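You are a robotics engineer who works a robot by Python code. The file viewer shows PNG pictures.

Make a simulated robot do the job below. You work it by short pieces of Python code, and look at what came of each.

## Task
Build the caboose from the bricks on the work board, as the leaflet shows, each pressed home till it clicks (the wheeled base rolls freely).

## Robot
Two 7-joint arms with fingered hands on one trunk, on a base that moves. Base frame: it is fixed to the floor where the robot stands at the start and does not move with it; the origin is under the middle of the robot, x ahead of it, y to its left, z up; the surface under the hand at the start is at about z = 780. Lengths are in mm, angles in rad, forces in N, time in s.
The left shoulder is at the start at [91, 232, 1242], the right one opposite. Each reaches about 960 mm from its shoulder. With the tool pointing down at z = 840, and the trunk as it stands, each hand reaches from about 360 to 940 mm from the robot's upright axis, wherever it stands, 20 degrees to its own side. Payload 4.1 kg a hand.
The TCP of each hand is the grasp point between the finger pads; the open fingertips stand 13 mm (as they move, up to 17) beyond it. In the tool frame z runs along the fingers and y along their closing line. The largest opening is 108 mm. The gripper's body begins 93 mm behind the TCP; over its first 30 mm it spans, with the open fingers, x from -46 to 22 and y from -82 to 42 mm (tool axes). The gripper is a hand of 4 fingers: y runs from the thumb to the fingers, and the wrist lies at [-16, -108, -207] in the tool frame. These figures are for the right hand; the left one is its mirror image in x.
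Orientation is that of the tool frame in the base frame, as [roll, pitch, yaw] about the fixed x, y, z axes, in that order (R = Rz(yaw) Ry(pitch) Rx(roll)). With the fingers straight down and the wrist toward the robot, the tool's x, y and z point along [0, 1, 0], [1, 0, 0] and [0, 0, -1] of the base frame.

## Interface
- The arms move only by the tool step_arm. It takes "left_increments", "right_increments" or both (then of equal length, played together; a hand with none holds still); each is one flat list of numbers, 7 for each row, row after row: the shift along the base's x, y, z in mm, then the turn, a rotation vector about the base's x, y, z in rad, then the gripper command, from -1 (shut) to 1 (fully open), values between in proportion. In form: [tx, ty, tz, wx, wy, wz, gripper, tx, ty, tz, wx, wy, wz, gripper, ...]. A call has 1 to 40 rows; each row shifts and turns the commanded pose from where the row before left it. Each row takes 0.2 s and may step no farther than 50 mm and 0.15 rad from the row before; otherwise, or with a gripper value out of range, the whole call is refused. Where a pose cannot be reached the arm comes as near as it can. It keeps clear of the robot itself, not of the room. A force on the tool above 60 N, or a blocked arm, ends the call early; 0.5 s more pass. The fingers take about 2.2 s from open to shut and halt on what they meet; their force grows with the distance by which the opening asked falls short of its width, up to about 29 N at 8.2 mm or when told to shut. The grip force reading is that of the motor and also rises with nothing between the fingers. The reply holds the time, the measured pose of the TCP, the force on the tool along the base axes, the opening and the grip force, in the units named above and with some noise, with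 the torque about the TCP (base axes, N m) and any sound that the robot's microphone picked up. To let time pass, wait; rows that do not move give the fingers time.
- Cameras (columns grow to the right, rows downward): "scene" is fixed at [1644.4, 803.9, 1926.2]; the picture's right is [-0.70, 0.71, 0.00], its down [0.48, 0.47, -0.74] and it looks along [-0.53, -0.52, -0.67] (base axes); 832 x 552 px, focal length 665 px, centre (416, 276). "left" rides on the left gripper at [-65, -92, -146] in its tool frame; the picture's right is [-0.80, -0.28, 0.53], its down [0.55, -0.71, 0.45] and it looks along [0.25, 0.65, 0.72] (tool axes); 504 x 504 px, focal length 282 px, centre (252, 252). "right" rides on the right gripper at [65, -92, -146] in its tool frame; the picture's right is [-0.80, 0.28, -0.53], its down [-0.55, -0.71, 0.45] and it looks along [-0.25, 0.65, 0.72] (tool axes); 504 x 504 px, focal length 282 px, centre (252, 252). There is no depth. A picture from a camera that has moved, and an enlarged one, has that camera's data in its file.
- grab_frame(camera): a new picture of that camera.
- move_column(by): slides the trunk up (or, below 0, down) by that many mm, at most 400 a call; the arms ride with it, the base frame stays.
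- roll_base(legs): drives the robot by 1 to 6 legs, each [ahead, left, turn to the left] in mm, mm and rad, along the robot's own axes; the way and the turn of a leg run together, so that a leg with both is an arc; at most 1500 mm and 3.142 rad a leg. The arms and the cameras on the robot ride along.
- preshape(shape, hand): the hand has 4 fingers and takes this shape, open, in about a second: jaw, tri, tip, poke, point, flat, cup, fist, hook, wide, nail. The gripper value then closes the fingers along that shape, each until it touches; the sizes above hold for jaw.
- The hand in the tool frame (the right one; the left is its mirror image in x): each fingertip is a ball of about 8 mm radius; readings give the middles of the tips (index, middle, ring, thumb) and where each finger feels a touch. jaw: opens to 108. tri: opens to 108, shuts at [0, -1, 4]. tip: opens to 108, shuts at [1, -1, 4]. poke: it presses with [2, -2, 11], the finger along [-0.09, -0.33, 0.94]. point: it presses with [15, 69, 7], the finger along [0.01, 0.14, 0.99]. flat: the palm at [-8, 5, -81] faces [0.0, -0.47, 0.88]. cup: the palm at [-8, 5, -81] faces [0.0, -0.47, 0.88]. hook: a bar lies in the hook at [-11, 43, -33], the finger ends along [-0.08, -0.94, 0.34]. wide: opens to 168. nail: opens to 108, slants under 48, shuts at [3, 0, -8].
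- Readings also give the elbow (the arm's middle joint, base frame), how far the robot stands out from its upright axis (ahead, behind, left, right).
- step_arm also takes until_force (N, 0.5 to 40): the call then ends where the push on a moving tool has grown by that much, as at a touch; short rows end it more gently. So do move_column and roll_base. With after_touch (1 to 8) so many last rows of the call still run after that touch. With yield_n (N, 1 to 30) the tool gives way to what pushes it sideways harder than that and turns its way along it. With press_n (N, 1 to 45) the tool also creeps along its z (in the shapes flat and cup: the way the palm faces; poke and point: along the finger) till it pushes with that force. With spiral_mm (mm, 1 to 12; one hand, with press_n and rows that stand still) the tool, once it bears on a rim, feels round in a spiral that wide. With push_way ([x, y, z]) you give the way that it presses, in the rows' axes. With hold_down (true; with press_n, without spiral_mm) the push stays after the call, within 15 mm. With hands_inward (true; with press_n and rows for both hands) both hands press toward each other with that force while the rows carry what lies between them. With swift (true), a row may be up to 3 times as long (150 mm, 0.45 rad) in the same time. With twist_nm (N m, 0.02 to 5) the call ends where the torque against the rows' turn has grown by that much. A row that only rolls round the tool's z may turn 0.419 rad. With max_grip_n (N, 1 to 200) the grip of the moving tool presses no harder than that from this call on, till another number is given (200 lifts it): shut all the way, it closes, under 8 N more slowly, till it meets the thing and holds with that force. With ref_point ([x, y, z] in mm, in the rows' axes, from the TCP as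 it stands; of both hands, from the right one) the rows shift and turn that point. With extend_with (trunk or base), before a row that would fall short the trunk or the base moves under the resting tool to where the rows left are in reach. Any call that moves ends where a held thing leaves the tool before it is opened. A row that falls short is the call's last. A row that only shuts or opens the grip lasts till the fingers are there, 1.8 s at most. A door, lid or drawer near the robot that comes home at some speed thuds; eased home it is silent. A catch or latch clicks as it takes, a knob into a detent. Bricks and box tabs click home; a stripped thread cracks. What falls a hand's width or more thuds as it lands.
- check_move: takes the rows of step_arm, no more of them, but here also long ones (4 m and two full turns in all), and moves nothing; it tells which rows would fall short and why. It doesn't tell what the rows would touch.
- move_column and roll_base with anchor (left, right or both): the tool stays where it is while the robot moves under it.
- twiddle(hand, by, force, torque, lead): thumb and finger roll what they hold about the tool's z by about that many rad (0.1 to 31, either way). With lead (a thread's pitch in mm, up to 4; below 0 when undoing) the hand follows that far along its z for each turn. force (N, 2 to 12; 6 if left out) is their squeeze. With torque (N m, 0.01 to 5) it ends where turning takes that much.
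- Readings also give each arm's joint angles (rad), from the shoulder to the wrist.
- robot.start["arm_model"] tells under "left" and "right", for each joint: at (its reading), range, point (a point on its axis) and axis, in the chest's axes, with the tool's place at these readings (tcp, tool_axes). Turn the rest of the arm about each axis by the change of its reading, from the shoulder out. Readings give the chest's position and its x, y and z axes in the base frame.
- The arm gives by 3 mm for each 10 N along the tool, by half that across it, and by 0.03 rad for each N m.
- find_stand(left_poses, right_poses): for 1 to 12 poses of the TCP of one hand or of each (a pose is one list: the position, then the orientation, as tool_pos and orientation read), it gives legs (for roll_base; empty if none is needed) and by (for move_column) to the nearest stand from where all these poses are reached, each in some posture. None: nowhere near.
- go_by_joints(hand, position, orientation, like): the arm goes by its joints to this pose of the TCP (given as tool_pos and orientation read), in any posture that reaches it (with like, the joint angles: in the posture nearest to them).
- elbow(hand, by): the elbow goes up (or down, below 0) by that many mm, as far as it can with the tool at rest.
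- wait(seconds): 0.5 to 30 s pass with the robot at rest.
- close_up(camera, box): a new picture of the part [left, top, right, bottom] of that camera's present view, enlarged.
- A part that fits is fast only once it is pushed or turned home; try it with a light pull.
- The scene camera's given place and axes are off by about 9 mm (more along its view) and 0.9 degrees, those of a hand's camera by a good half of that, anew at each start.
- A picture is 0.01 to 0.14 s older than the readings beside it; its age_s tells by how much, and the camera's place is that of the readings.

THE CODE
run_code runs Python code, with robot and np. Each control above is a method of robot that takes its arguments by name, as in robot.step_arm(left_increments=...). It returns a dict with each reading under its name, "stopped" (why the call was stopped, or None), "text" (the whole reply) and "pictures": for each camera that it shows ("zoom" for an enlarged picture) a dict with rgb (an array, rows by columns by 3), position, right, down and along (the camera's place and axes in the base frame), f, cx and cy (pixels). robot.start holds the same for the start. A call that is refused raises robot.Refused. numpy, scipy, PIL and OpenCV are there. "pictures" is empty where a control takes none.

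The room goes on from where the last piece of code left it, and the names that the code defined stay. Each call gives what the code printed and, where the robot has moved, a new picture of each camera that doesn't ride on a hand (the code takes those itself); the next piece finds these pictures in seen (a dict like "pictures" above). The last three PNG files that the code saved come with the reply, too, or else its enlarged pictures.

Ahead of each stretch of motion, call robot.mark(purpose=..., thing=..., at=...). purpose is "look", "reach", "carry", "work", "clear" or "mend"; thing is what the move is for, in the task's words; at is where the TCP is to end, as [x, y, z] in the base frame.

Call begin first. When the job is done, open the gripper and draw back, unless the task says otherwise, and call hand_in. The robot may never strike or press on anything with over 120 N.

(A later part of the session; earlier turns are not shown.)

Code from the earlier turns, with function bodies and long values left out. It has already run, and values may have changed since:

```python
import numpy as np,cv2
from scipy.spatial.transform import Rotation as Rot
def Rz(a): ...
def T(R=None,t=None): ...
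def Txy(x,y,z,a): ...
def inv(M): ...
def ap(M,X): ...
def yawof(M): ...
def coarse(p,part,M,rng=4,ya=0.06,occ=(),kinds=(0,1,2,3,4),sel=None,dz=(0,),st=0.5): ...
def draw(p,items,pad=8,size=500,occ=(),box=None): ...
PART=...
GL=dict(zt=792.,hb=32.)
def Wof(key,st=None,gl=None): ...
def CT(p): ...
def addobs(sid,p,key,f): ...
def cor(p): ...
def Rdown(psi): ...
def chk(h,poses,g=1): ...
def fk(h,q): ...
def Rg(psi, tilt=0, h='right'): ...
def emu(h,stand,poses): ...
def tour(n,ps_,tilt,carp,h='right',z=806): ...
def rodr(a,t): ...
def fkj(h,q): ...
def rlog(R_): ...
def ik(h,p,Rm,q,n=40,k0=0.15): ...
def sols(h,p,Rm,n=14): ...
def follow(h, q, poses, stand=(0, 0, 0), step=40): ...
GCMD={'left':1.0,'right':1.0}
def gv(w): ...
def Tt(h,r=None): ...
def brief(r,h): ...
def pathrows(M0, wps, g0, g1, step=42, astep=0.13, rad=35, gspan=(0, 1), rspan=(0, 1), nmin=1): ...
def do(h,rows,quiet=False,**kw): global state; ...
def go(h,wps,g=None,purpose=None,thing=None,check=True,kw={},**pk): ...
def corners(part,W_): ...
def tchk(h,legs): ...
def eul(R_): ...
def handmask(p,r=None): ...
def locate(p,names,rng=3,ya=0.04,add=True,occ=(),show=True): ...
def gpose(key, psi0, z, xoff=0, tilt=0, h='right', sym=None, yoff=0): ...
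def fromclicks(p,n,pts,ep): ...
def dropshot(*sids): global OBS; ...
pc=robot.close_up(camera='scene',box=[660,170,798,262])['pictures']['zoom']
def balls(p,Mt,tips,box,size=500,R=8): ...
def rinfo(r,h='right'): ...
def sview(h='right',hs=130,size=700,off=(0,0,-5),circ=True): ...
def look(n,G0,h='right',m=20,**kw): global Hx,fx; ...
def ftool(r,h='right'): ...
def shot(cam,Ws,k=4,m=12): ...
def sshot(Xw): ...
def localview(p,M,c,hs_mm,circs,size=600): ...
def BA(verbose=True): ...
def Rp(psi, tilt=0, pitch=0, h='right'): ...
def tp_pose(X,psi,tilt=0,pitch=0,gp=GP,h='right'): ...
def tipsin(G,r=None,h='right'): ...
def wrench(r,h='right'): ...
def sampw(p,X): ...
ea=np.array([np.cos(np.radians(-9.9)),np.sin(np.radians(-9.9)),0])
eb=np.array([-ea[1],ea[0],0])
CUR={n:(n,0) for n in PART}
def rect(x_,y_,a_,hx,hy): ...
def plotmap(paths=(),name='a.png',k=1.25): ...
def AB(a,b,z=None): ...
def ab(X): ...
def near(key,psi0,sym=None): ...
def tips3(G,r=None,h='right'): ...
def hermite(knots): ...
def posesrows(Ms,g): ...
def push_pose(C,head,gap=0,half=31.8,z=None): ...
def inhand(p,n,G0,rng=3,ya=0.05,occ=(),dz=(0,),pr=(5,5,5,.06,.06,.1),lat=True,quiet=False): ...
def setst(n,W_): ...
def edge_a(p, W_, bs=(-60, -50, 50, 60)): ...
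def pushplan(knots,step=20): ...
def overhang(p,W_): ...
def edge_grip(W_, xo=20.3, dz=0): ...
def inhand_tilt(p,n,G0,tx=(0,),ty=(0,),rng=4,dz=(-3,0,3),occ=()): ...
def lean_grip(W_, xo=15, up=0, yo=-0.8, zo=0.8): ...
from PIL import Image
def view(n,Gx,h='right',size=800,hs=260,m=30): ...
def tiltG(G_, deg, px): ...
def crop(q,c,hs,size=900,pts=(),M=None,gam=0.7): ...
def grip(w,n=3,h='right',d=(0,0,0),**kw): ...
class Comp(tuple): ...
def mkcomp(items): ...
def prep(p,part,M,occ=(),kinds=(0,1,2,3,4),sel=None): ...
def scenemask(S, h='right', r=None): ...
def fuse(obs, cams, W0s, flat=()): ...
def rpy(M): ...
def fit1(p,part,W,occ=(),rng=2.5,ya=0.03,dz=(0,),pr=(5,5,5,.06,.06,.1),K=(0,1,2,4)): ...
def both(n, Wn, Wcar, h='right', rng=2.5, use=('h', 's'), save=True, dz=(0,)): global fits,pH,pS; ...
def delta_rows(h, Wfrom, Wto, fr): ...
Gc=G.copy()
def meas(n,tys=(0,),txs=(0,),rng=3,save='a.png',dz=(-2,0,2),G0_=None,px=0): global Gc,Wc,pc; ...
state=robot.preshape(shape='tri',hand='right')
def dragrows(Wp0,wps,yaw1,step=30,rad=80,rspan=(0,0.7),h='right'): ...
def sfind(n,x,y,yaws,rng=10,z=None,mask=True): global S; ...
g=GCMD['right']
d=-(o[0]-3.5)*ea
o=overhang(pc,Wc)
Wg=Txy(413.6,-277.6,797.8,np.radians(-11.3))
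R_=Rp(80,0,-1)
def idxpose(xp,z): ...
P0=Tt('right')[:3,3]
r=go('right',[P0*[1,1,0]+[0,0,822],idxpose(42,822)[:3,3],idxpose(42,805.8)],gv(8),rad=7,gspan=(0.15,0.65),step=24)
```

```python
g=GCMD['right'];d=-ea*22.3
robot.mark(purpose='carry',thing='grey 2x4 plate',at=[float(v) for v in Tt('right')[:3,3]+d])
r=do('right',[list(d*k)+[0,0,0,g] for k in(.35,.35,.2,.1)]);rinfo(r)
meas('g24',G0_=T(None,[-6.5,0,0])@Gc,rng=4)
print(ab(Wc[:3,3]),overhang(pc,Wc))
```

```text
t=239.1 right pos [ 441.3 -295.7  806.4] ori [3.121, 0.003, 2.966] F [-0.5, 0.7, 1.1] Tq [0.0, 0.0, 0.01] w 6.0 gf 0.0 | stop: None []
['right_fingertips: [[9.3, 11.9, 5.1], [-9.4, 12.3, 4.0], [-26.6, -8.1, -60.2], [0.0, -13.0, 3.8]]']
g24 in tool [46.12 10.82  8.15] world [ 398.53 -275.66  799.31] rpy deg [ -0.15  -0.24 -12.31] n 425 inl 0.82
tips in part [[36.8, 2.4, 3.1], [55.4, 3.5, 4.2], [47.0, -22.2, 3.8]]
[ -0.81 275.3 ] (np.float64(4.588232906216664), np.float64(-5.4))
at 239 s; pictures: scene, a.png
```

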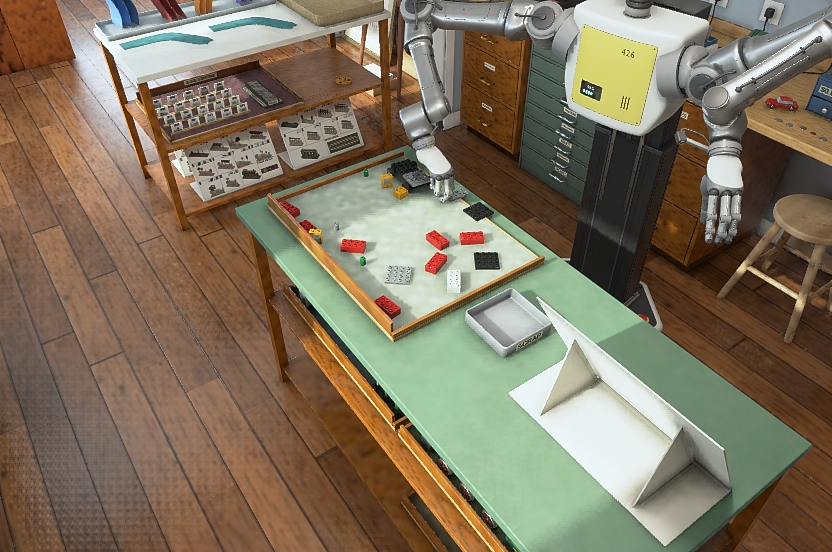

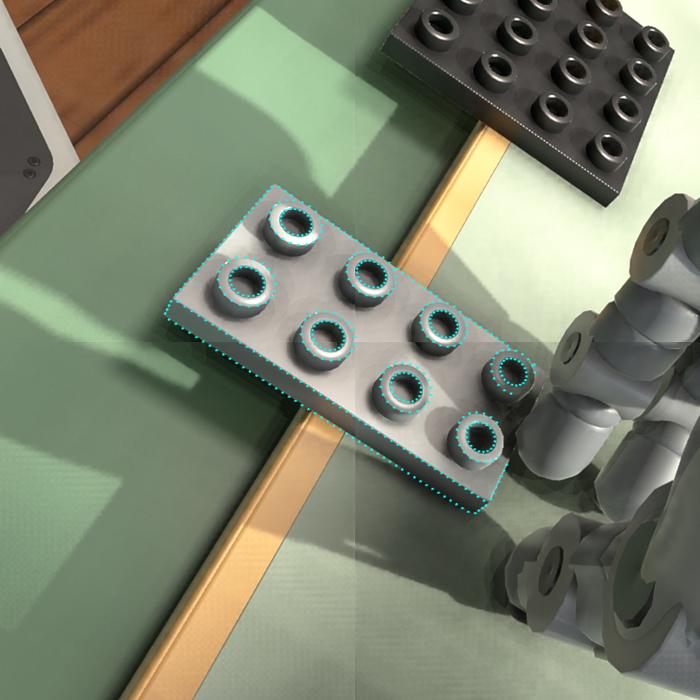

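```python
Wg=Wc.copy();Wg=T(None,-ea*1.0)@Txy(Wg[0,3],Wg[1,3],GL['zt']+6.4,yawof(Wg))
psi=np.degrees(yawof(Wg))+90+1.0;R_=Rp(psi,0,-1.0)
X=Wg[:3,3]-R_@[-20.5,-0.3,0];X[2]=Wg[2,3]-0.5
robot.mark(purpose='reach',thing='grey 2x4 plate',at=[float(v) for v in X])
do('right',[list(-ea*1.0)+[0,0,0,g]],quiet=True)
P0=Tt('right')[:3,3]
r=go('right',[P0*[1,1,0]+ea*4+[0,0,823],X*[1,1,0]+[0,0,823],T(R_,X+[0,0,9])],gv(42),rad=7,gspan=(0.1,0.55),step=24);rinfo(r)
meas('g24',G0_=inv(Tt('right'))@Wg,rng=4)
print(ab(Wc[:3,3]),overhang(pc,Wc))
```

```text
t=241.1 right pos [ 377.6 -271.1  807. ] ori [3.133, -0.004, 2.939] F [-0.4, 0.7, 0.2] Tq [-0.02, 0.0, -0.02] w 38.8 gf 0.0 | stop: None []
   err [0.1  0.07 0.67] [-7.89  5.68 -5.24] rows 6
['right_fingertips: [[8.9, 27.8, 5.5], [-8.7, 28.6, 4.4], [-26.6, -8.1, -60.2], [-2.1, -29.3, 3.6]]']
g24 in tool [-19.51  -1.05   9.52] world [ 396.33 -275.64  797.29] rpy deg [  0.61  -0.1  -12.6 ] n 190 inl 0.89
tips in part [[-28.9, 28.3, 4.2], [-11.3, 29.5, 5.1], [-16.9, -28.5, 6.1]]
[ -2.99 274.94] (np.float64(2.2611445962817496), np.float64(-5.25))
at 241 s; pictures: scene, a.png
```

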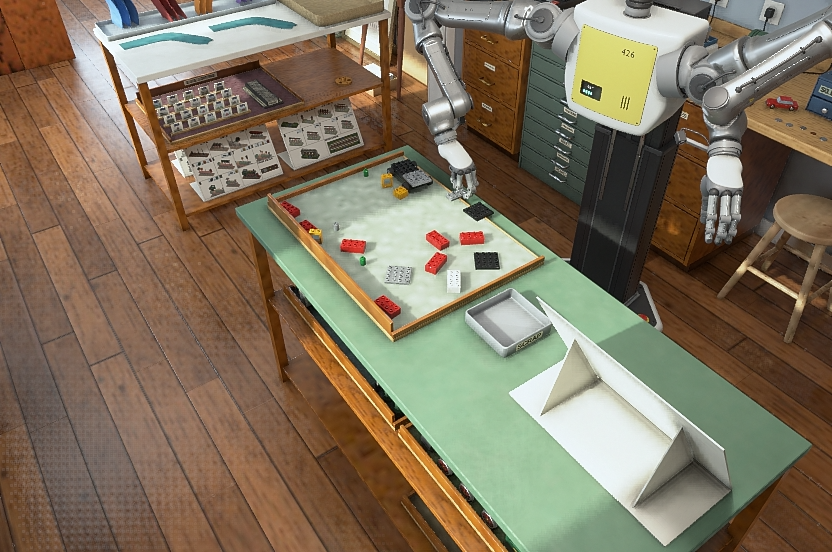

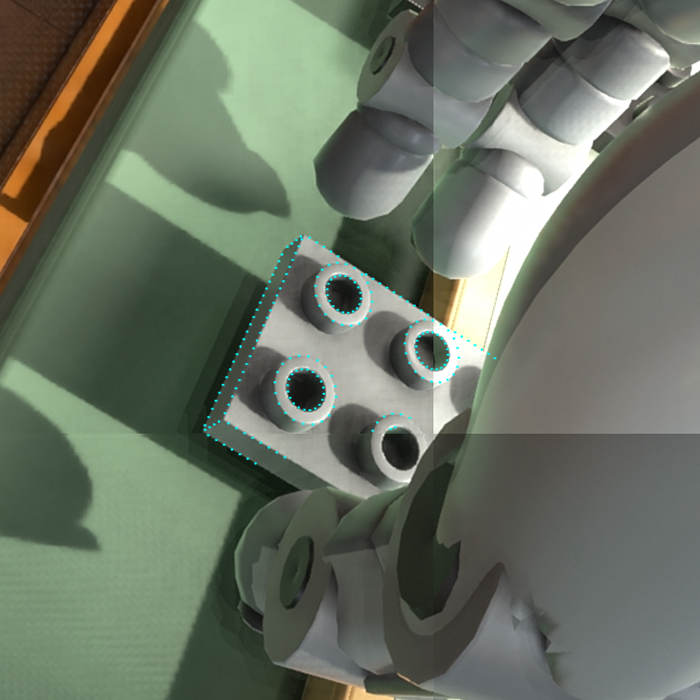

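```python
robot.mark(purpose='reach',thing='grey 2x4 plate',at=[377.6,-271.1,797.])
r=do('right',[[0,0,-5.5,0,0,0,gv(37)],[0,0,-4.3,0,0,0,gv(35)],[0,0,0,0,0,0,gv(35)]],max_grip_n=12);rinfo(r)
meas('g24',G0_=T(None,[0,0,-9.8])@Gc,rng=2,save=None)
tz=ap(inv(Gc),np.array([t for t in state['right_fingertips'] if t[2]>-30]))[:,2]
assert abs(rpy(Wc)[1])<3 and -6<tz.mean()<-3,(rpy(Wc),tz)
g=gv(23.5)
robot.mark(purpose='carry',thing='grey 2x4 plate',at=[377.6,-271.1,809.])
r=do('right',[[-0.2,0,0.4,0,0,0,g],[0,0,0.6,0,0,0,g],[0,0,1.5,0,0,0,g],[0,0,4,0,0,0,g],[0,0,6,0,0,0,g]],max_grip_n=12);rinfo(r)
meas('g24',tys=(0,-10,10),dz=(-3,0,3,8,12))
```

```text
t=242.2 right pos [ 378.4 -270.3  795.6] ori [3.133, -0.004, 2.939] F [-1.8, -0.9, 0.2] Tq [0.01, -0.04, 0.02] w 34.3 gf 0.1 | stop: None []
['right_fingertips: [[8.9, 24.8, 4.8], [-8.9, 24.8, 4.4], [-26.6, -8.1, -60.2], [-1.3, -26.1, 2.9]]']
g24 in tool [-19.33   0.64  -0.76] world [ 396.67 -274.22  797.99] rpy deg [  0.1   -4.68 -13.3 ] n 136 inl 0.91
tips in part [[-29.3, 23.3, -2.9], [-11.5, 23.9, -4.0], [-17.5, -27.2, -2.4]]
Traceback (most recent call last):
  File "code138", line 5, in <module>
    assert abs(rpy(Wc)[1])<3 and -6<tz.mean()<-3,(rpy(Wc),tz)
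           ^^^^^^^^^^^^^^^^^^^^^^^^^^^^^^^^^^^^^
AssertionError: (array([  0.1 ,  -4.68, -13.3 ]), array([-2.88, -3.99, -2.42]))
at 242 s; pictures: scene, 1056_zoom.png, 1057_zoom.png, 1058_zoom.png
```

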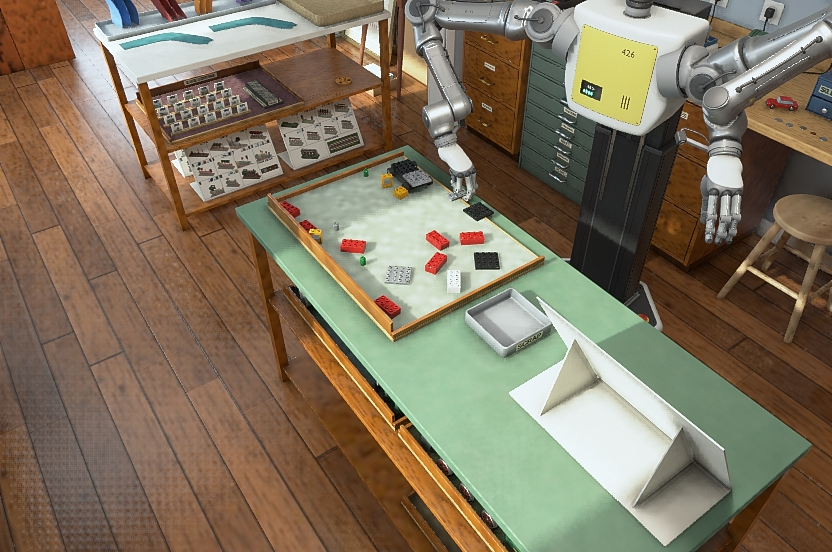

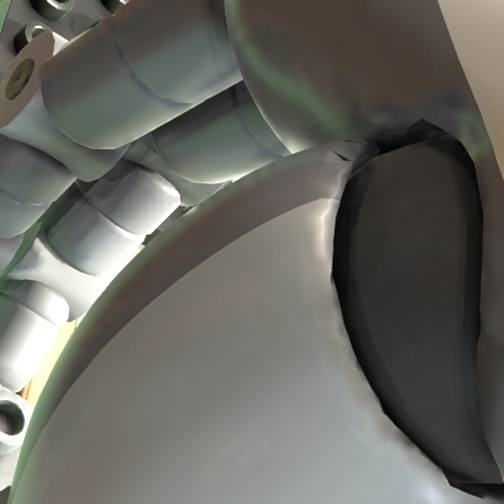

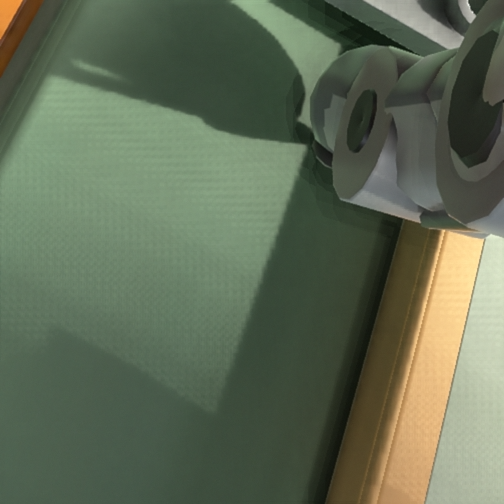

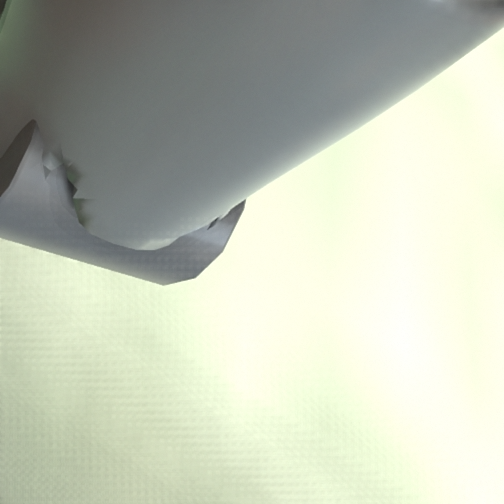

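```python
g=gv(23.5)
robot.mark(purpose='carry',thing='grey 2x4 plate',at=[377.6,-271.1,809.])
r=do('right',[[-0.2,0,0.2,0,0,0,g],[0,0,0.5,0,0,0,g],[0,0,1.5,0,0,0,g],[0,0,4,0,0,0,g],[0,0,7,0,0,0,g]],max_grip_n=12);rinfo(r)
meas('g24',tys=(0,-10,10),dz=(-3,0,3,8,12))
```

```text
t=244.6 right pos [ 377.  -272.2  810.7] ori [3.131, -0.002, 2.939] F [-1.2, -0.2, -0.6] Tq [-0.06, -0.03, 0.0] w 22.7 gf 0.1 | stop: stopped in row 5 (right hand): the held thing left the tool; the commanded pose is now the measured one ['stopped in row 5 (right hand): the held thing left the tool; the commanded pose is now the measured one']
['right_fingertips: [[8.8, 19.5, 3.5], [-8.9, 19.2, 3.9], [-26.6, -8.1, -60.2], [-1.2, -19.3, 3.1]]']
g24 in tool [-16.99   7.74  -0.07] world [ 395.43 -266.81  810.74] rpy deg [  2.31  -3.24 -10.96] n 90 inl 0.38
g24 in tool [-14.44   4.22 -11.52] world [ 392.22 -269.92  822.15] rpy deg [ -4.79 -15.65 -11.6 ] n 87 inl 0.47
g24 in tool [-13.97   4.43   0.24] world [ 391.81 -269.46  810.4 ] rpy deg [ -1.86  10.78 -10.81] n 87 inl 0.34
tips in part [[-26.4, 16.0, -6.6], [-9.5, 16.2, -11.8], [-16.7, -22.4, -12.7]]
at 245 s; pictures: scene, a.png
```

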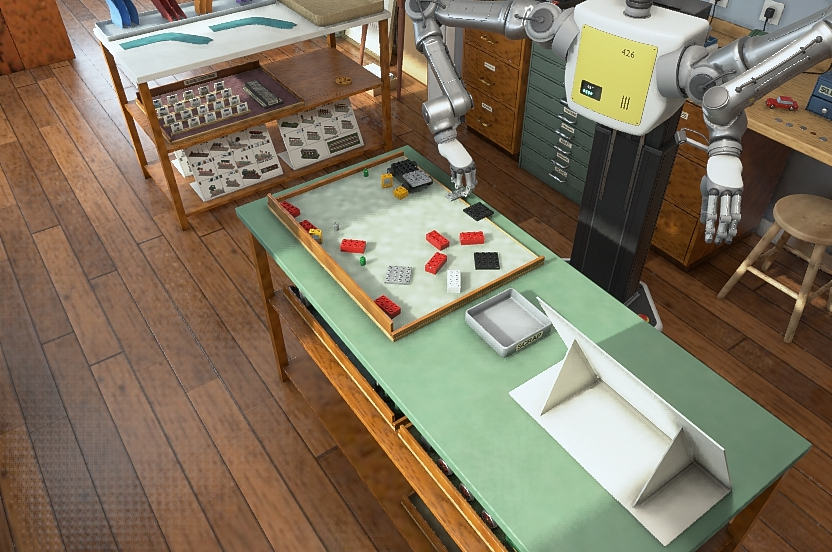

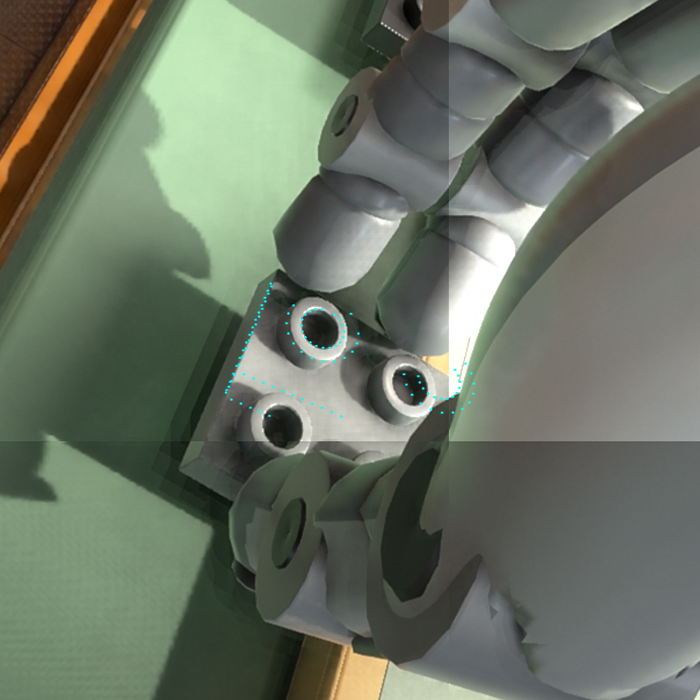

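```python
meas('g24',G0_=inv(Tt('right'))@Txy(396.5,-275,797.8,np.radians(-12.5)),rng=4)
print(ab(Wc[:3,3]),overhang(pc,Wc))
Wg=sfind('g24',396.5,-275,range(-21,-5,3),rng=5)
```

```text
g24 in tool [-20.08  -1.26  11.18] world [ 396.67 -276.11  799.37] rpy deg [ -0.2   -0.56 -12.12] n 123 inl 0.89
tips in part [[-29.0, 20.3, 8.4], [-11.3, 20.2, 7.8], [-18.6, -18.4, 8.0]]
[ -2.57 274.54] (np.float64(2.8305449539931753), np.float64(-5.4))
g24 scene [ 396.8 -275.6  797.8] -11.7 ab [ -2.5 275. ] inl 0.56 [np.float64(1.65), np.float64(1.45), np.float64(1.39)]
at 245 s; pictures: a.png, b.png
```

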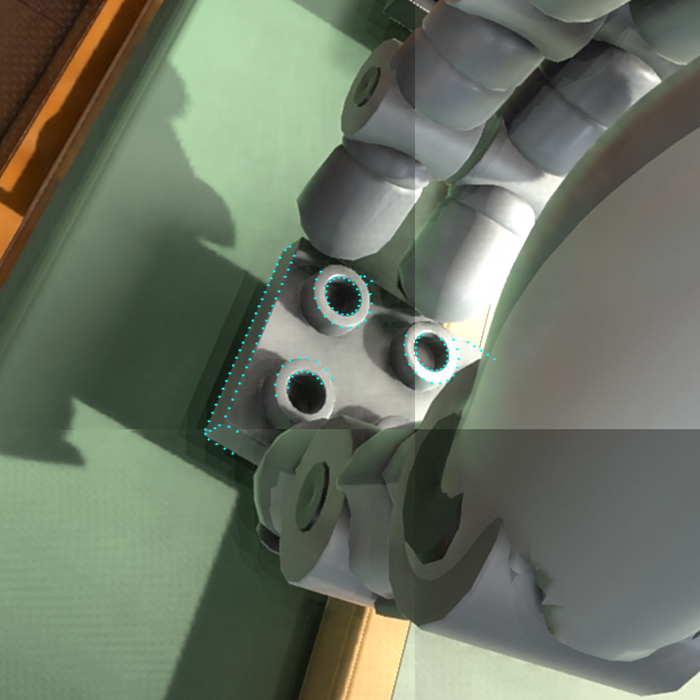

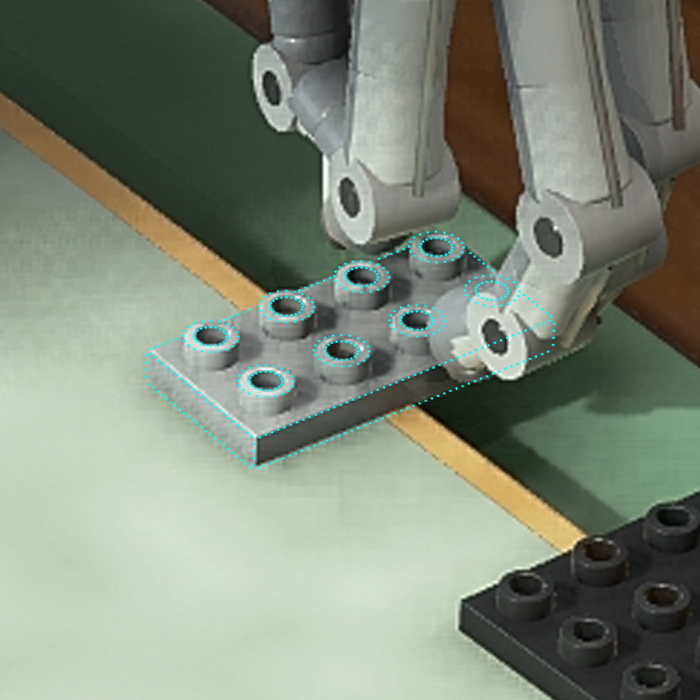

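```python
robot.mark(purpose='mend',thing='grey 2x4 plate',at=[377,-272,795.])
ty=Tt('right')[:3,1];tx=Tt('right')[:3,0]
r=do('right',[list(ty*-0.6+tx*0.5)+[0,0,0,gv(41)],[0,0,-4,0,0,0,gv(41)],[0,0,-7,0,0,0,gv(41)],[0,0,-4.5,0,0,0,gv(41)],[0,0,0,0,0,0,gv(41)],[0,0,0,0,0,0,gv(41)]],max_grip_n=200);rinfo(r)
meas('g24',G0_=inv(Tt('right'))@Wc,rng=3)
```

```text
t=246.3 right pos [ 375.1 -271.8  794.7] ori [3.131, -0.002, 2.941] F [0.6, 0.1, 0.1] Tq [-0.01, -0.02, 0.0] w 40.5 gf 0.1 | stop: None []
['right_mean force: [-0.48, 0.06, 0.0]', 'right_fingertips: [[8.7, 28.2, 4.4], [-9.0, 27.4, 4.1], [-26.6, -8.1, -60.2], [-2.5, -28.6, 3.9]]']
g24 in tool [-20.85   0.58  -3.34] world [ 396.95 -275.71  797.63] rpy deg [  0.35  -0.4  -11.8 ] n 139 inl 0.86
tips in part [[-29.8, 27.5, -7.3], [-12.1, 26.8, -7.2], [-18.2, -29.3, -7.2]]
at 246 s; pictures: scene, a.png
```

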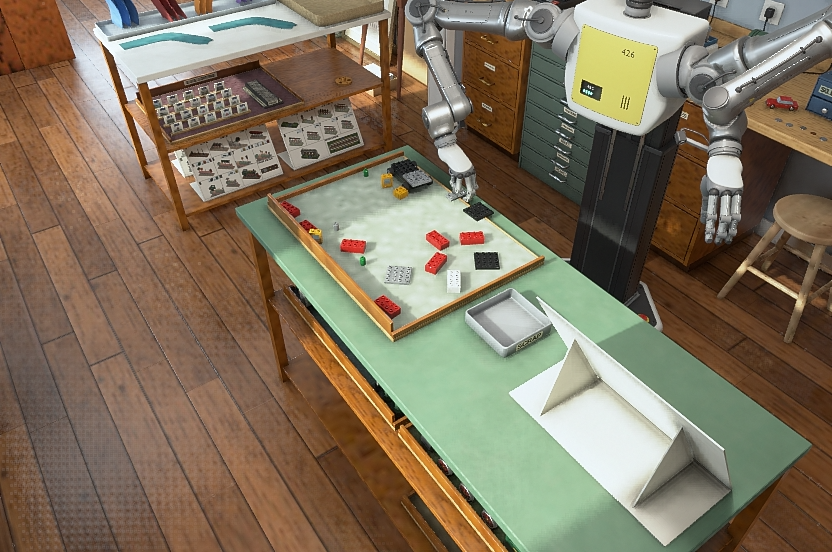

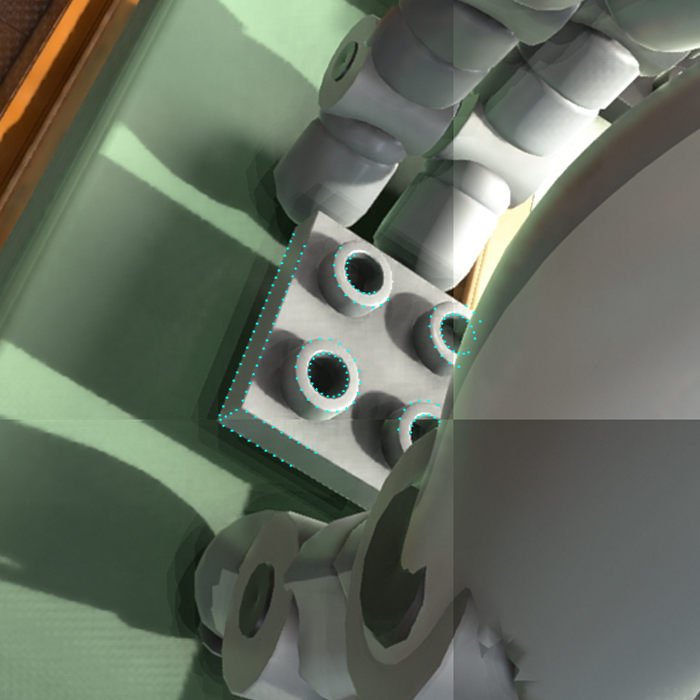

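```python
g=gv(23)
robot.mark(purpose='carry',thing='grey 2x4 plate',at=[376,-272,811.])
r=do('right',[list(ea[:2]*0.9)+[1.0,0,0,0,g],[0,0,1.3,0,0,0,g],[0,0,2.5,0,0,0,g],[0,0,5,0,0,0,g],[0,0,6,0,0,0,g]],max_grip_n=12);rinfo(r)
meas('g24',G0_=T(None,[0,0,2.5])@Gc,tys=(0,-10,10),dz=(-3,0,3))
sview(circ=False,hs=100).save('b.png')
```

```text
t=248.1 right pos [ 377.4 -272.4  810. ] ori [3.131, -0.002, 2.939] F [0.3, 0.4, 0.5] Tq [0.01, -0.01, -0.01] w 20.7 gf 0.1 | stop: stopped in row 5 (right hand): the held thing left the tool; the commanded pose is now the measured one ['stopped in row 5 (right hand): the held thing left the tool; the commanded pose is now the measured one']
['right_fingertips: [[9.9, 19.0, 4.4], [-9.4, 18.7, 3.5], [-26.6, -8.1, -60.2], [-1.0, -19.8, 2.7]]']
g24 in tool [-20.28  -1.71   3.92] world [ 396.23 -276.71  805.47] rpy deg [ -1.29   0.97 -19.56] n 87 inl 0.34
g24 in tool [-20.7    1.5   -4.41] world [ 397.28 -273.74  813.84] rpy deg [ -3.63 -14.24 -13.5 ] n 75 inl 0.39
g24 in tool [-24.06  -2.33   1.57] world [ 399.81 -278.08  807.8 ] rpy deg [  2.56  12.31 -14.49] n 51 inl 0.39
tips in part [[-33.7, 19.0, -10.8], [-15.1, 20.0, -5.9], [-21.3, -18.9, -5.1]]
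at 248 s; pictures: scene, a.png, b.png
```

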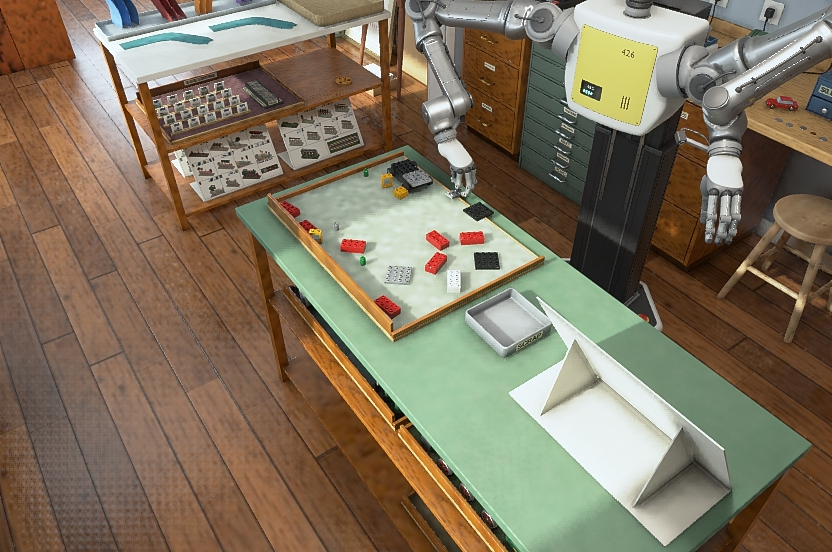

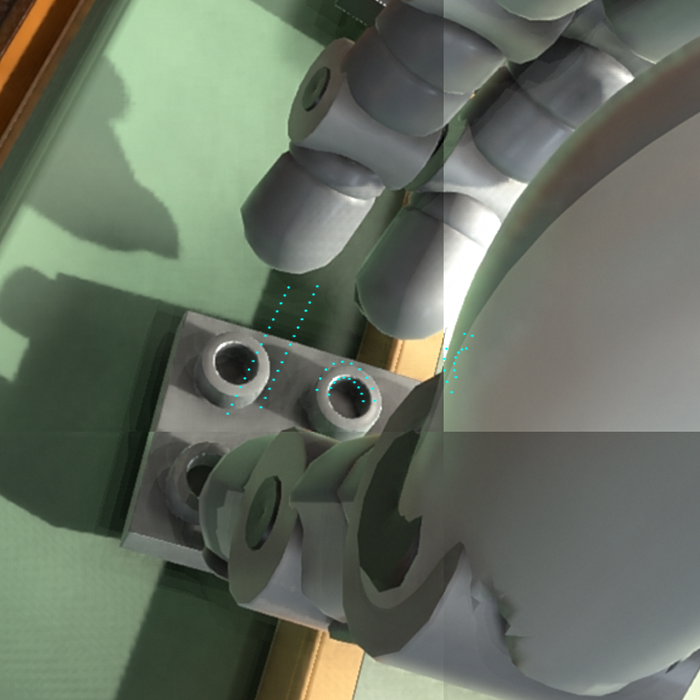

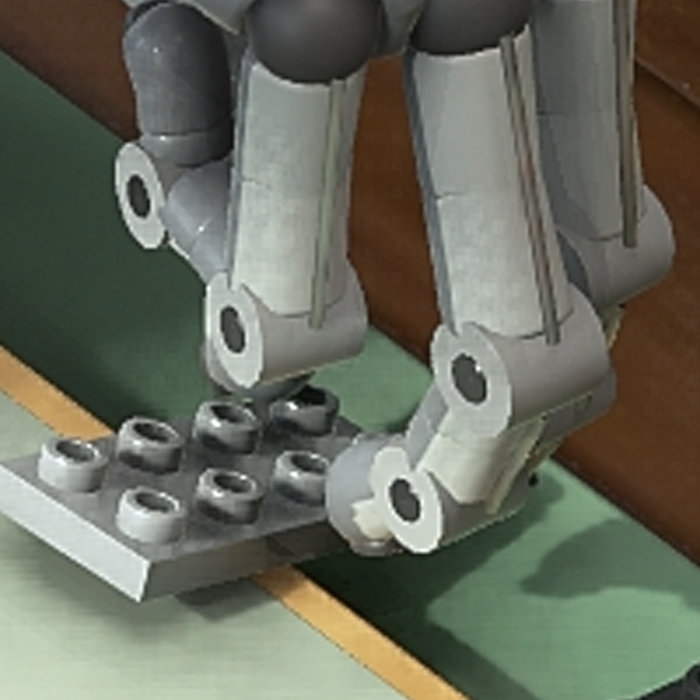

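```python
S=sshot(np.array([393,-280,797.]));best=[]
for ya in range(-12,16,3):
  for ti in(-16,-20,-24):
    R0=Rot.from_rotvec(eb*np.radians(ti)).as_matrix()@Rz(np.radians(ya))
    M,sc=coarse(S,PART['g24'],inv(CT(S))@T(R0,[390,-280,796.5]),rng=8,ya=0,kinds=(0,1,2,4),st=1.0);best.append((sc,ya,ti,CT(S)@M))
best.sort(key=lambda q:-q[0]);print([(round(b[0],2),b[1],b[2]) for b in best[:4]])
Wl=best[0][3];print(Wl[:3,3])
meas('g24',G0_=inv(Tt('right'))@Wl,rng=4,dz=(-2,0,2))
scenemask(S);f=fit1(S,PART['g24'],Wl,rng=2);Ws_=CT(S)@f['M'];print(Ws_[:3,3],rpy(Ws_),f['inl'])
S['mask']=None;draw(S,[(PART['g24'],f['M'])],pad=25,size=700).save('b.png')
print(ab(Wc[:3,3]),ab(Ws_[:3,3]))
```

```text
[(np.float64(1.44), -3, -16), (np.float64(1.4), 0, -16), (np.float64(1.24), -6, -16), (np.float64(1.2), 0, -20)]
[ 394.8  -280.23  797.87]
g24 in tool [-18.16  -6.48   9.76] world [ 393.22 -280.89  799.58] rpy deg [ -1.25 -15.2   -3.88] n 135 inl 0.68
tips in part [[-22.1, 28.6, 12.6], [-3.5, 25.9, 8.3], [-16.3, -11.3, 11.4]]
[ 393.76 -280.75  797.5 ] [ -1.97 -15.35  -2.68] 0.4962121212121212
[ -5.15 269.23] [ -4.64 269.46]
at 248 s; pictures: a.png, b.png
```

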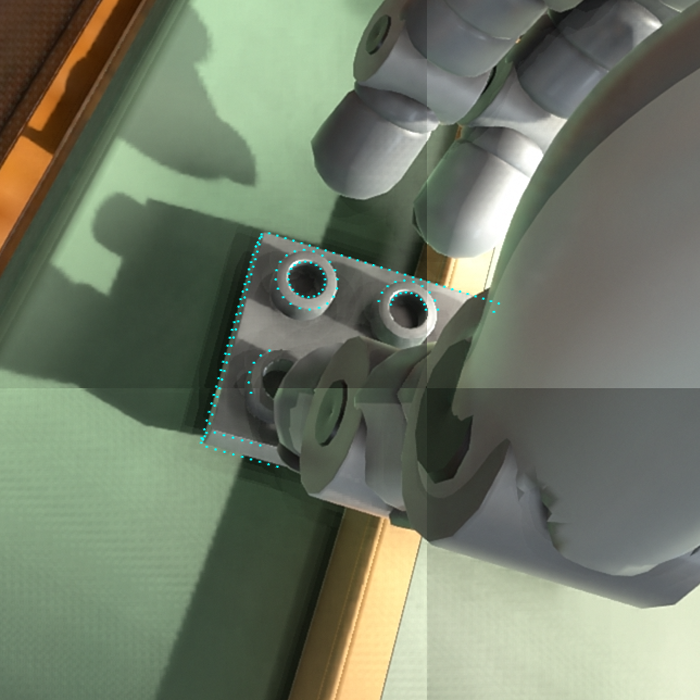

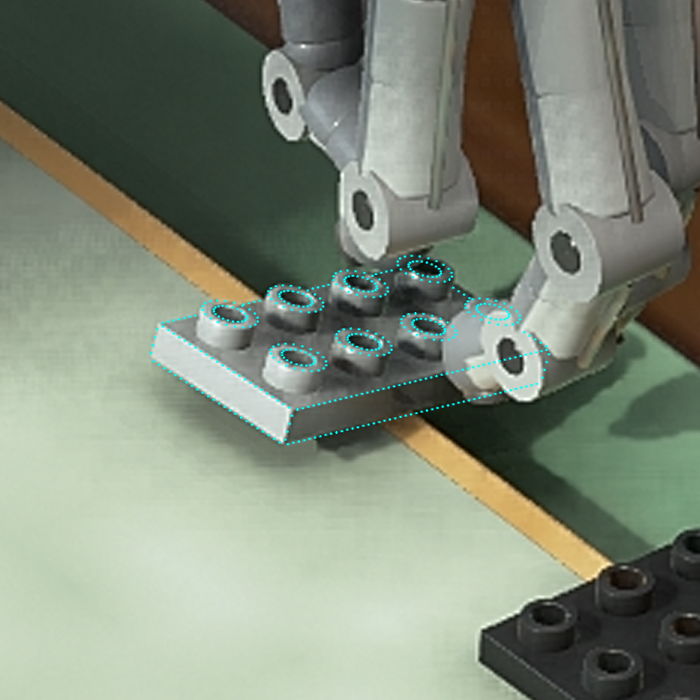

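```python
Wl=Ws_.copy();Wf=Txy(Wl[0,3]+1.0,Wl[1,3],797.8,np.radians(-3.2));R_=Rp(83,0,-1)
def midpose(xp,z):
    X=ap(Wf,[xp,0,0])-R_@[-9.4,12,0];X[2]=z;return T(R_,X)
P0=Tt('right')[:3,3]
r=go('right',[P0+[0,0,11],midpose(-43,819)[:3,3],midpose(-43,796.5)],gv(8),'mend','grey 2x4 plate',rad=7,gspan=(0.15,0.6),step=22,kw=dict(max_grip_n=200));rinfo(r)
S=sshot(np.array([385,-280,797.]));best=[]
for ya in range(-12,10,3):
  for ti in(0,-8,-15,-21):
    R0=Rot.from_rotvec(eb*np.radians(ti)).as_matrix()@Rz(np.radians(ya))
    M,sc=coarse(S,PART['g24'],inv(CT(S))@T(R0,[394,-280,797.6]),rng=5,ya=0,kinds=(0,1,2,4),st=1.0);best.append((sc,ya,ti,CT(S)@M))
best.sort(key=lambda q:-q[0]);print([(round(b[0],2),b[1],b[2]) for b in best[:4]])
scenemask(S);f=fit1(S,PART['g24'],best[0][3],rng=2);Ws_=CT(S)@f['M'];print(Ws_[:3,3],rpy(Ws_),f['inl'],ab(Ws_[:3,3]))
S['mask']=None;draw(S,[(PART['g24'],f['M'])],pad=35,size=700).save('b.png')
print(ap(inv(Ws_)@Tt('right'),np.array(state['right_fingertips'])))
```

```text
t=249.6 right pos [ 342.3 -288.4  797.3] ori [3.126, 0.001, 3.024] F [0.6, 0.2, -0.5] Tq [0.01, 0.0, -0.01] w 6.3 gf 0.0 | stop: None []
   err [1.26 0.72 0.8 ] [-1.97 -0.77  4.58] rows 5
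['right_fingertips: [[8.9, 9.8, 4.1], [-10.0, 11.4, 4.4], [-26.6, -8.1, -60.2], [1.0, -9.5, 3.5]]']
[(np.float64(2.19), -3, 0), (np.float64(1.91), -6, 0), (np.float64(1.69), 0, 0), (np.float64(1.38), 3, -8)]
[ 395.54 -281.13  796.95] [-0.03  0.11 -3.62] 0.6946564885496184 [ -2.82 269.4 ]
[[-61.02  -0.29  -3.72]
 [-42.06   0.28  -3.94]
 [-26.78 -21.12  60.38]
 [-54.18 -20.    -3.41]]
at 250 s; pictures: scene, b.png
```

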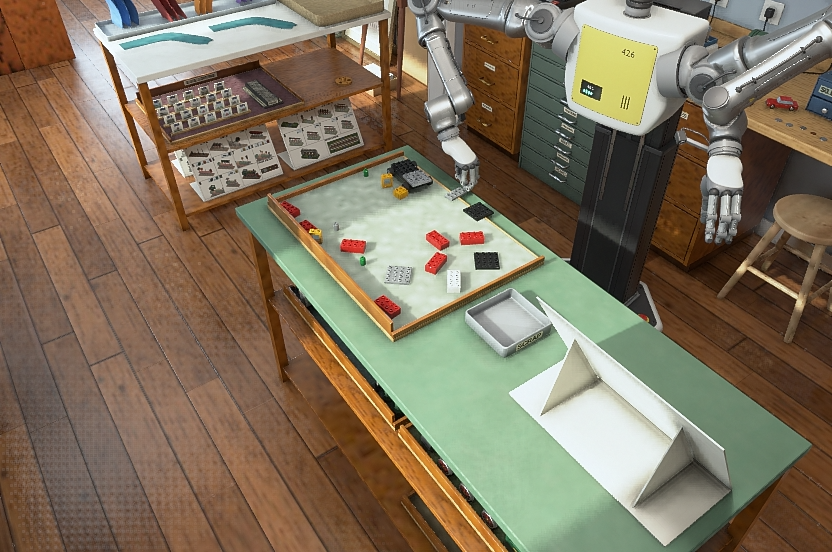

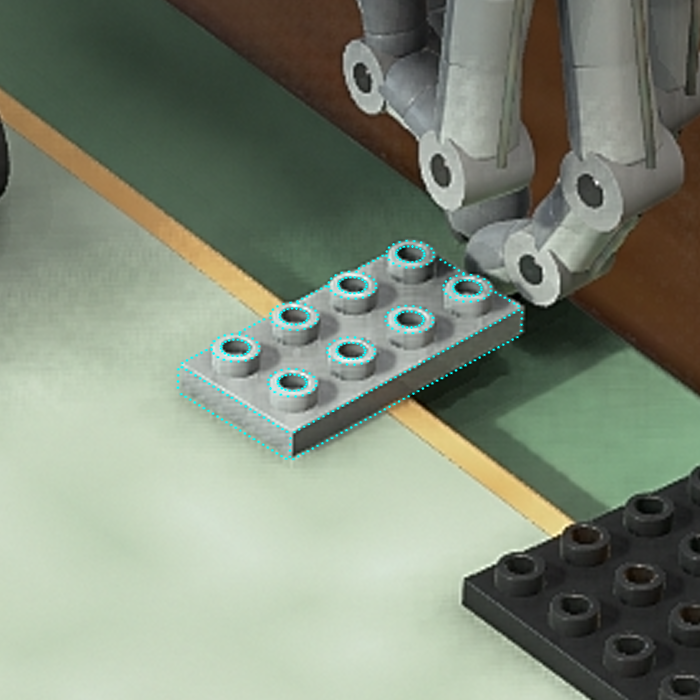

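```python
g=GCMD['right'];d=Wf[:3,0]*30.5
robot.mark(purpose='mend',thing='grey 2x4 plate',at=[float(v) for v in Tt('right')[:3,3]+d])
r=do('right',[list(d*k)+[0,0,0,g] for k in(.2,.3,.3,.2)])
Ww=Wof(CUR['wh']);psi=np.degrees(yawof(Ww))+180;print(psi,ab(Ww[:3,3]))
R_=Rp(psi,0,-0.7);X=Ww[:3,3]+[0,0,26]
P0=Tt('right')[:3,3]
r=go('right',[P0+[-3,0,62],X+[-30,-25,30],T(R_,X)],gv(80),'reach','white 2x4 brick',rad=35,gspan=(0.15,0.8),rspan=(0.15,0.9));rinfo(r)
Wg=sfind('g24',423,-283,range(-15,10,3),rng=6);setst('g24',Wg)
meas('wh',G0_=inv(Tt('right'))@Ww,rng=4,dz=(0,))
Image.fromarray(pc['full']['rgb']).resize((1008,1008)).save('c.png')
```

```text
t=250.8 right pos [ 370.9 -291.8  796.3] ori [3.126, -0.001, 3.024] F [0.6, -0.2, 0.2] Tq [-0.03, 0.03, -0.01] w 6.4 gf 0.0 | stop: None []
42.19055102729925 [245.18 579.02]
t=254.1 right pos [692.8 -15.4 836.4] ori [3.135, 0.005, 2.304] F [0.8, 0.1, -0.1] Tq [0.01, -0.01, -0.03] w 78.0 gf 0.0 | stop: None []
   err [-0.28  3.36 -0.23] [-7.48  0.82 -3.17] rows 14
['right_fingertips: [[10.1, 48.1, 3.7], [-8.5, 47.4, 5.0], [-26.6, -8.1, -60.2], [-5.0, -46.5, 2.8]]']
Traceback (most recent call last):
  File "code145", line 8, in <module>
    Wg=sfind('g24',423,-283,range(-15,10,3),rng=6);setst('g24',Wg)
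  File "code130", line 9, in sfind
    f=fit1(S,PART[n],best[0][2],rng=1.5,ya=0.04,pr=(3,3,.2,.002,.002,.1));W_=CT(S)@f['M'];W_=Txy(W_[0,3],W_[1,3],z,yawof(W_))
                                                                                   ~^^^^^
TypeError: 'NoneType' object is not subscriptable
at 254 s; pictures: scene, 1101_zoom.png
```

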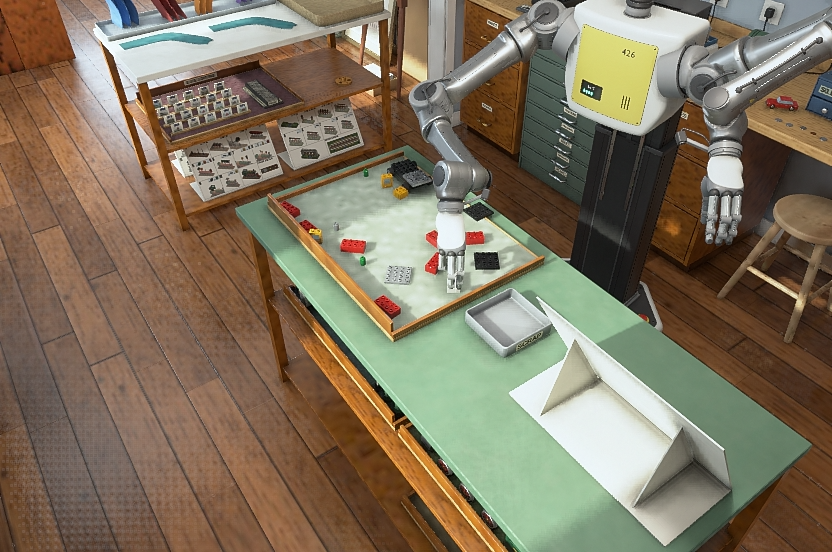

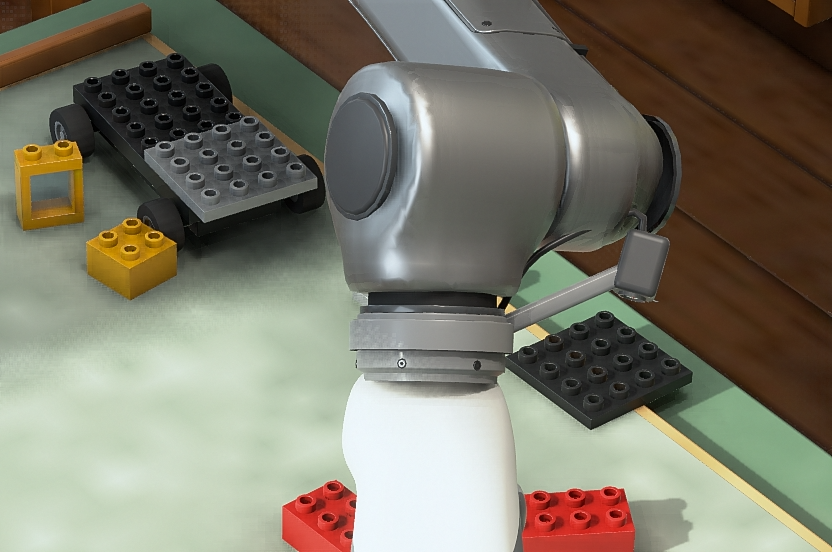

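```python
meas('wh',G0_=inv(Tt('right'))@Ww,rng=4,dz=(0,))
Image.fromarray(pc['full']['rgb']).resize((1008,1008)).save('b.png')
print(ab(Wc[:3,3]))
for t_ in state['right_fingertips']: print(ab(ap(Tt('right'),np.array(t_))))
```

```text
wh in tool [-2.21 -4.39 26.61] world [692.06 -18.79 810.85] rpy deg [   0.34    0.5  -137.75] n 416 inl 0.77
tips in part [[-52.5, -12.0, 22.9], [-51.8, 6.6, 21.6], [42.1, 2.7, 23.8]]
[244.18 578.81]
[266.08 626.37]
[280.3  614.35]
[259.78 559.37]
[219.6 542.6]
at 254 s; pictures: a.png, b.png
```

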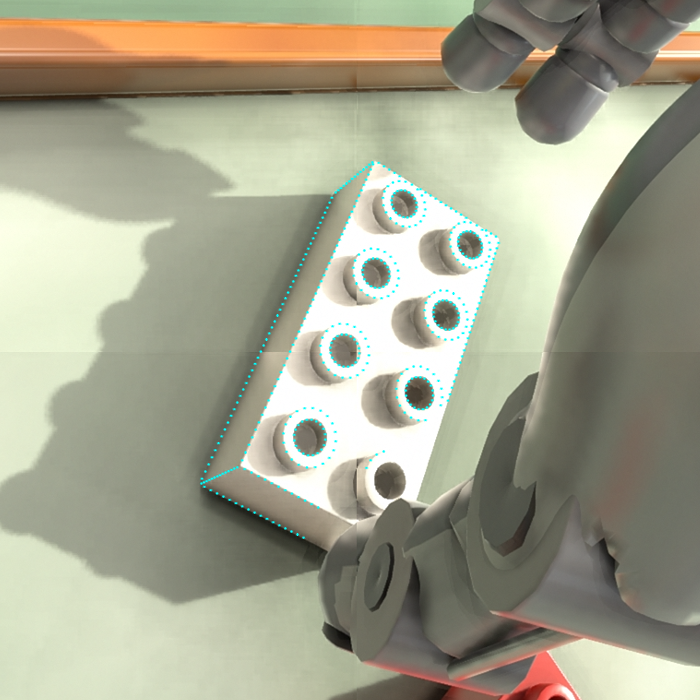

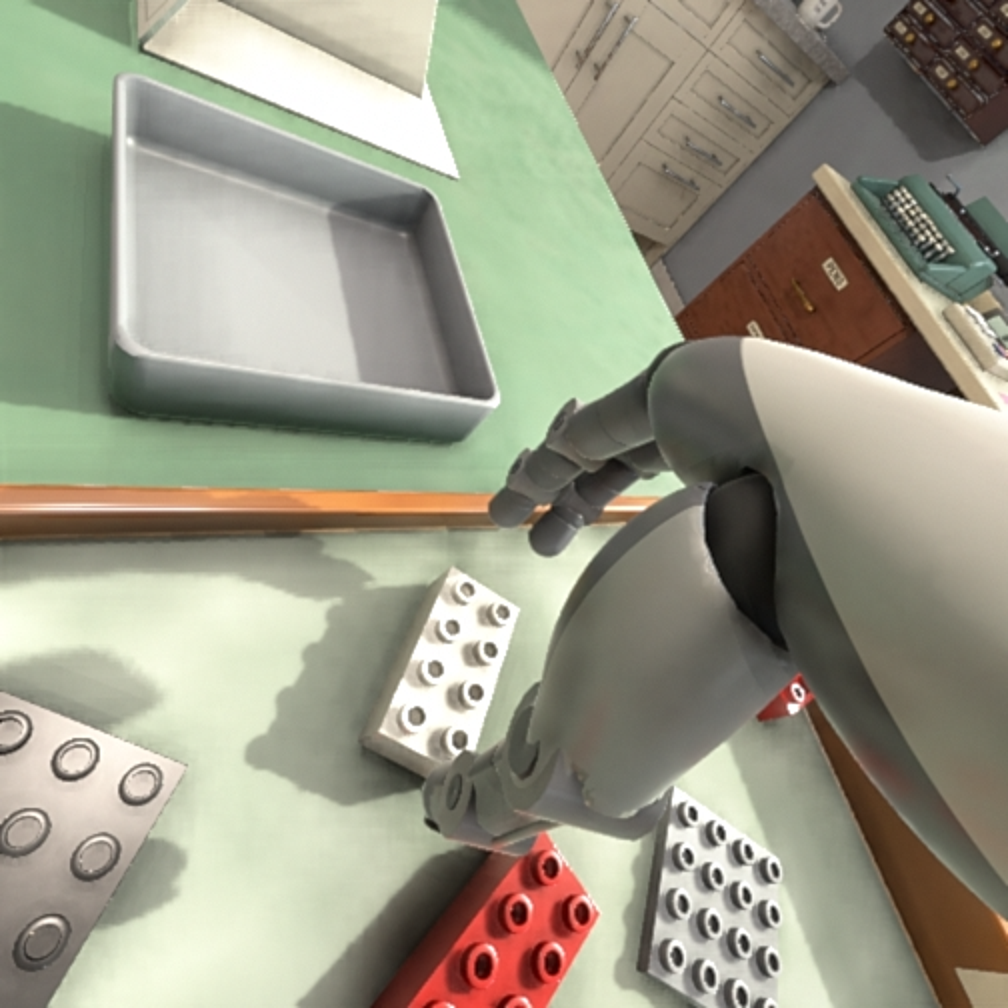

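```python
def grippose(W_,psi0,depth=6.5,sym=180,off=(0.3,-0.3),pitch=-0.7,tilt=0,across=False):
    a=np.degrees(yawof(W_))+(90 if across else 0);psi=a+np.round((psi0-a)/sym)*sym;R_=Rp(psi,tilt,pitch)
    X=W_[:3,3]-[0,0,depth]-R_@[off[0],off[1],3.8];return T(R_,X)
Ww=Wc.copy();Mg=grippose(Ww,42,6.0)
r=go('right',[Mg[:3,3]+[0,0,16],Mg],gv(73),'reach','white 2x4 brick',rad=6,gspan=(0,0.5),nmin=4);rinfo(r)
r=do('right',[[0,0,0,0,0,0,-1]],max_grip_n=10);rinfo(r)
meas('wh',G0_=inv(Tt('right'))@Ww,rng=3,dz=(0,))
sview(circ=False,hs=110).save('b.png')
```

```text
t=255.3 right pos [693.6 -19.9 810.8] ori [3.123, 0.001, 2.306] F [-0.2, -0.4, 0.1] Tq [-0.02, 0.01, 0.02] w 73.7 gf 0.1 | stop: None []
   err [ 1.15 -1.06  2.15] [ 3.54 -5.4  -2.22] rows 4
['right_fingertips: [[8.8, 43.9, 3.7], [-8.7, 44.7, 4.5], [-26.6, -8.1, -60.2], [-4.8, -44.6, 2.8]]']
t=256.4 right pos [692.4 -19.1 811. ] ori [3.122, 0.001, 2.306] F [0.1, 1.5, 5.9] Tq [0.07, 0.01, -0.09] w 56.4 gf 0.0 | stop: None []
['right_mean force: [-0.05, 0.52, 1.35]', 'right_fingertips: [[9.9, 33.8, 5.2], [-9.4, 34.9, 5.0], [-27.6, -7.2, -59.1], [-3.9, -39.2, 3.1]]', 'right_touch: [-, -, -, [-3.5, -33.1, 3.3]]']
wh in tool [-1.   -2.53  0.93] world [693.06 -21.12 810.62] rpy deg [   0.41    0.35 -135.86] n 275 inl 0.8
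tips in part [[-36.8, -9.6, -3.6], [-37.2, 9.7, -3.5], [36.7, 1.6, -2.8]]
at 256 s; pictures: scene, a.png, b.png
```

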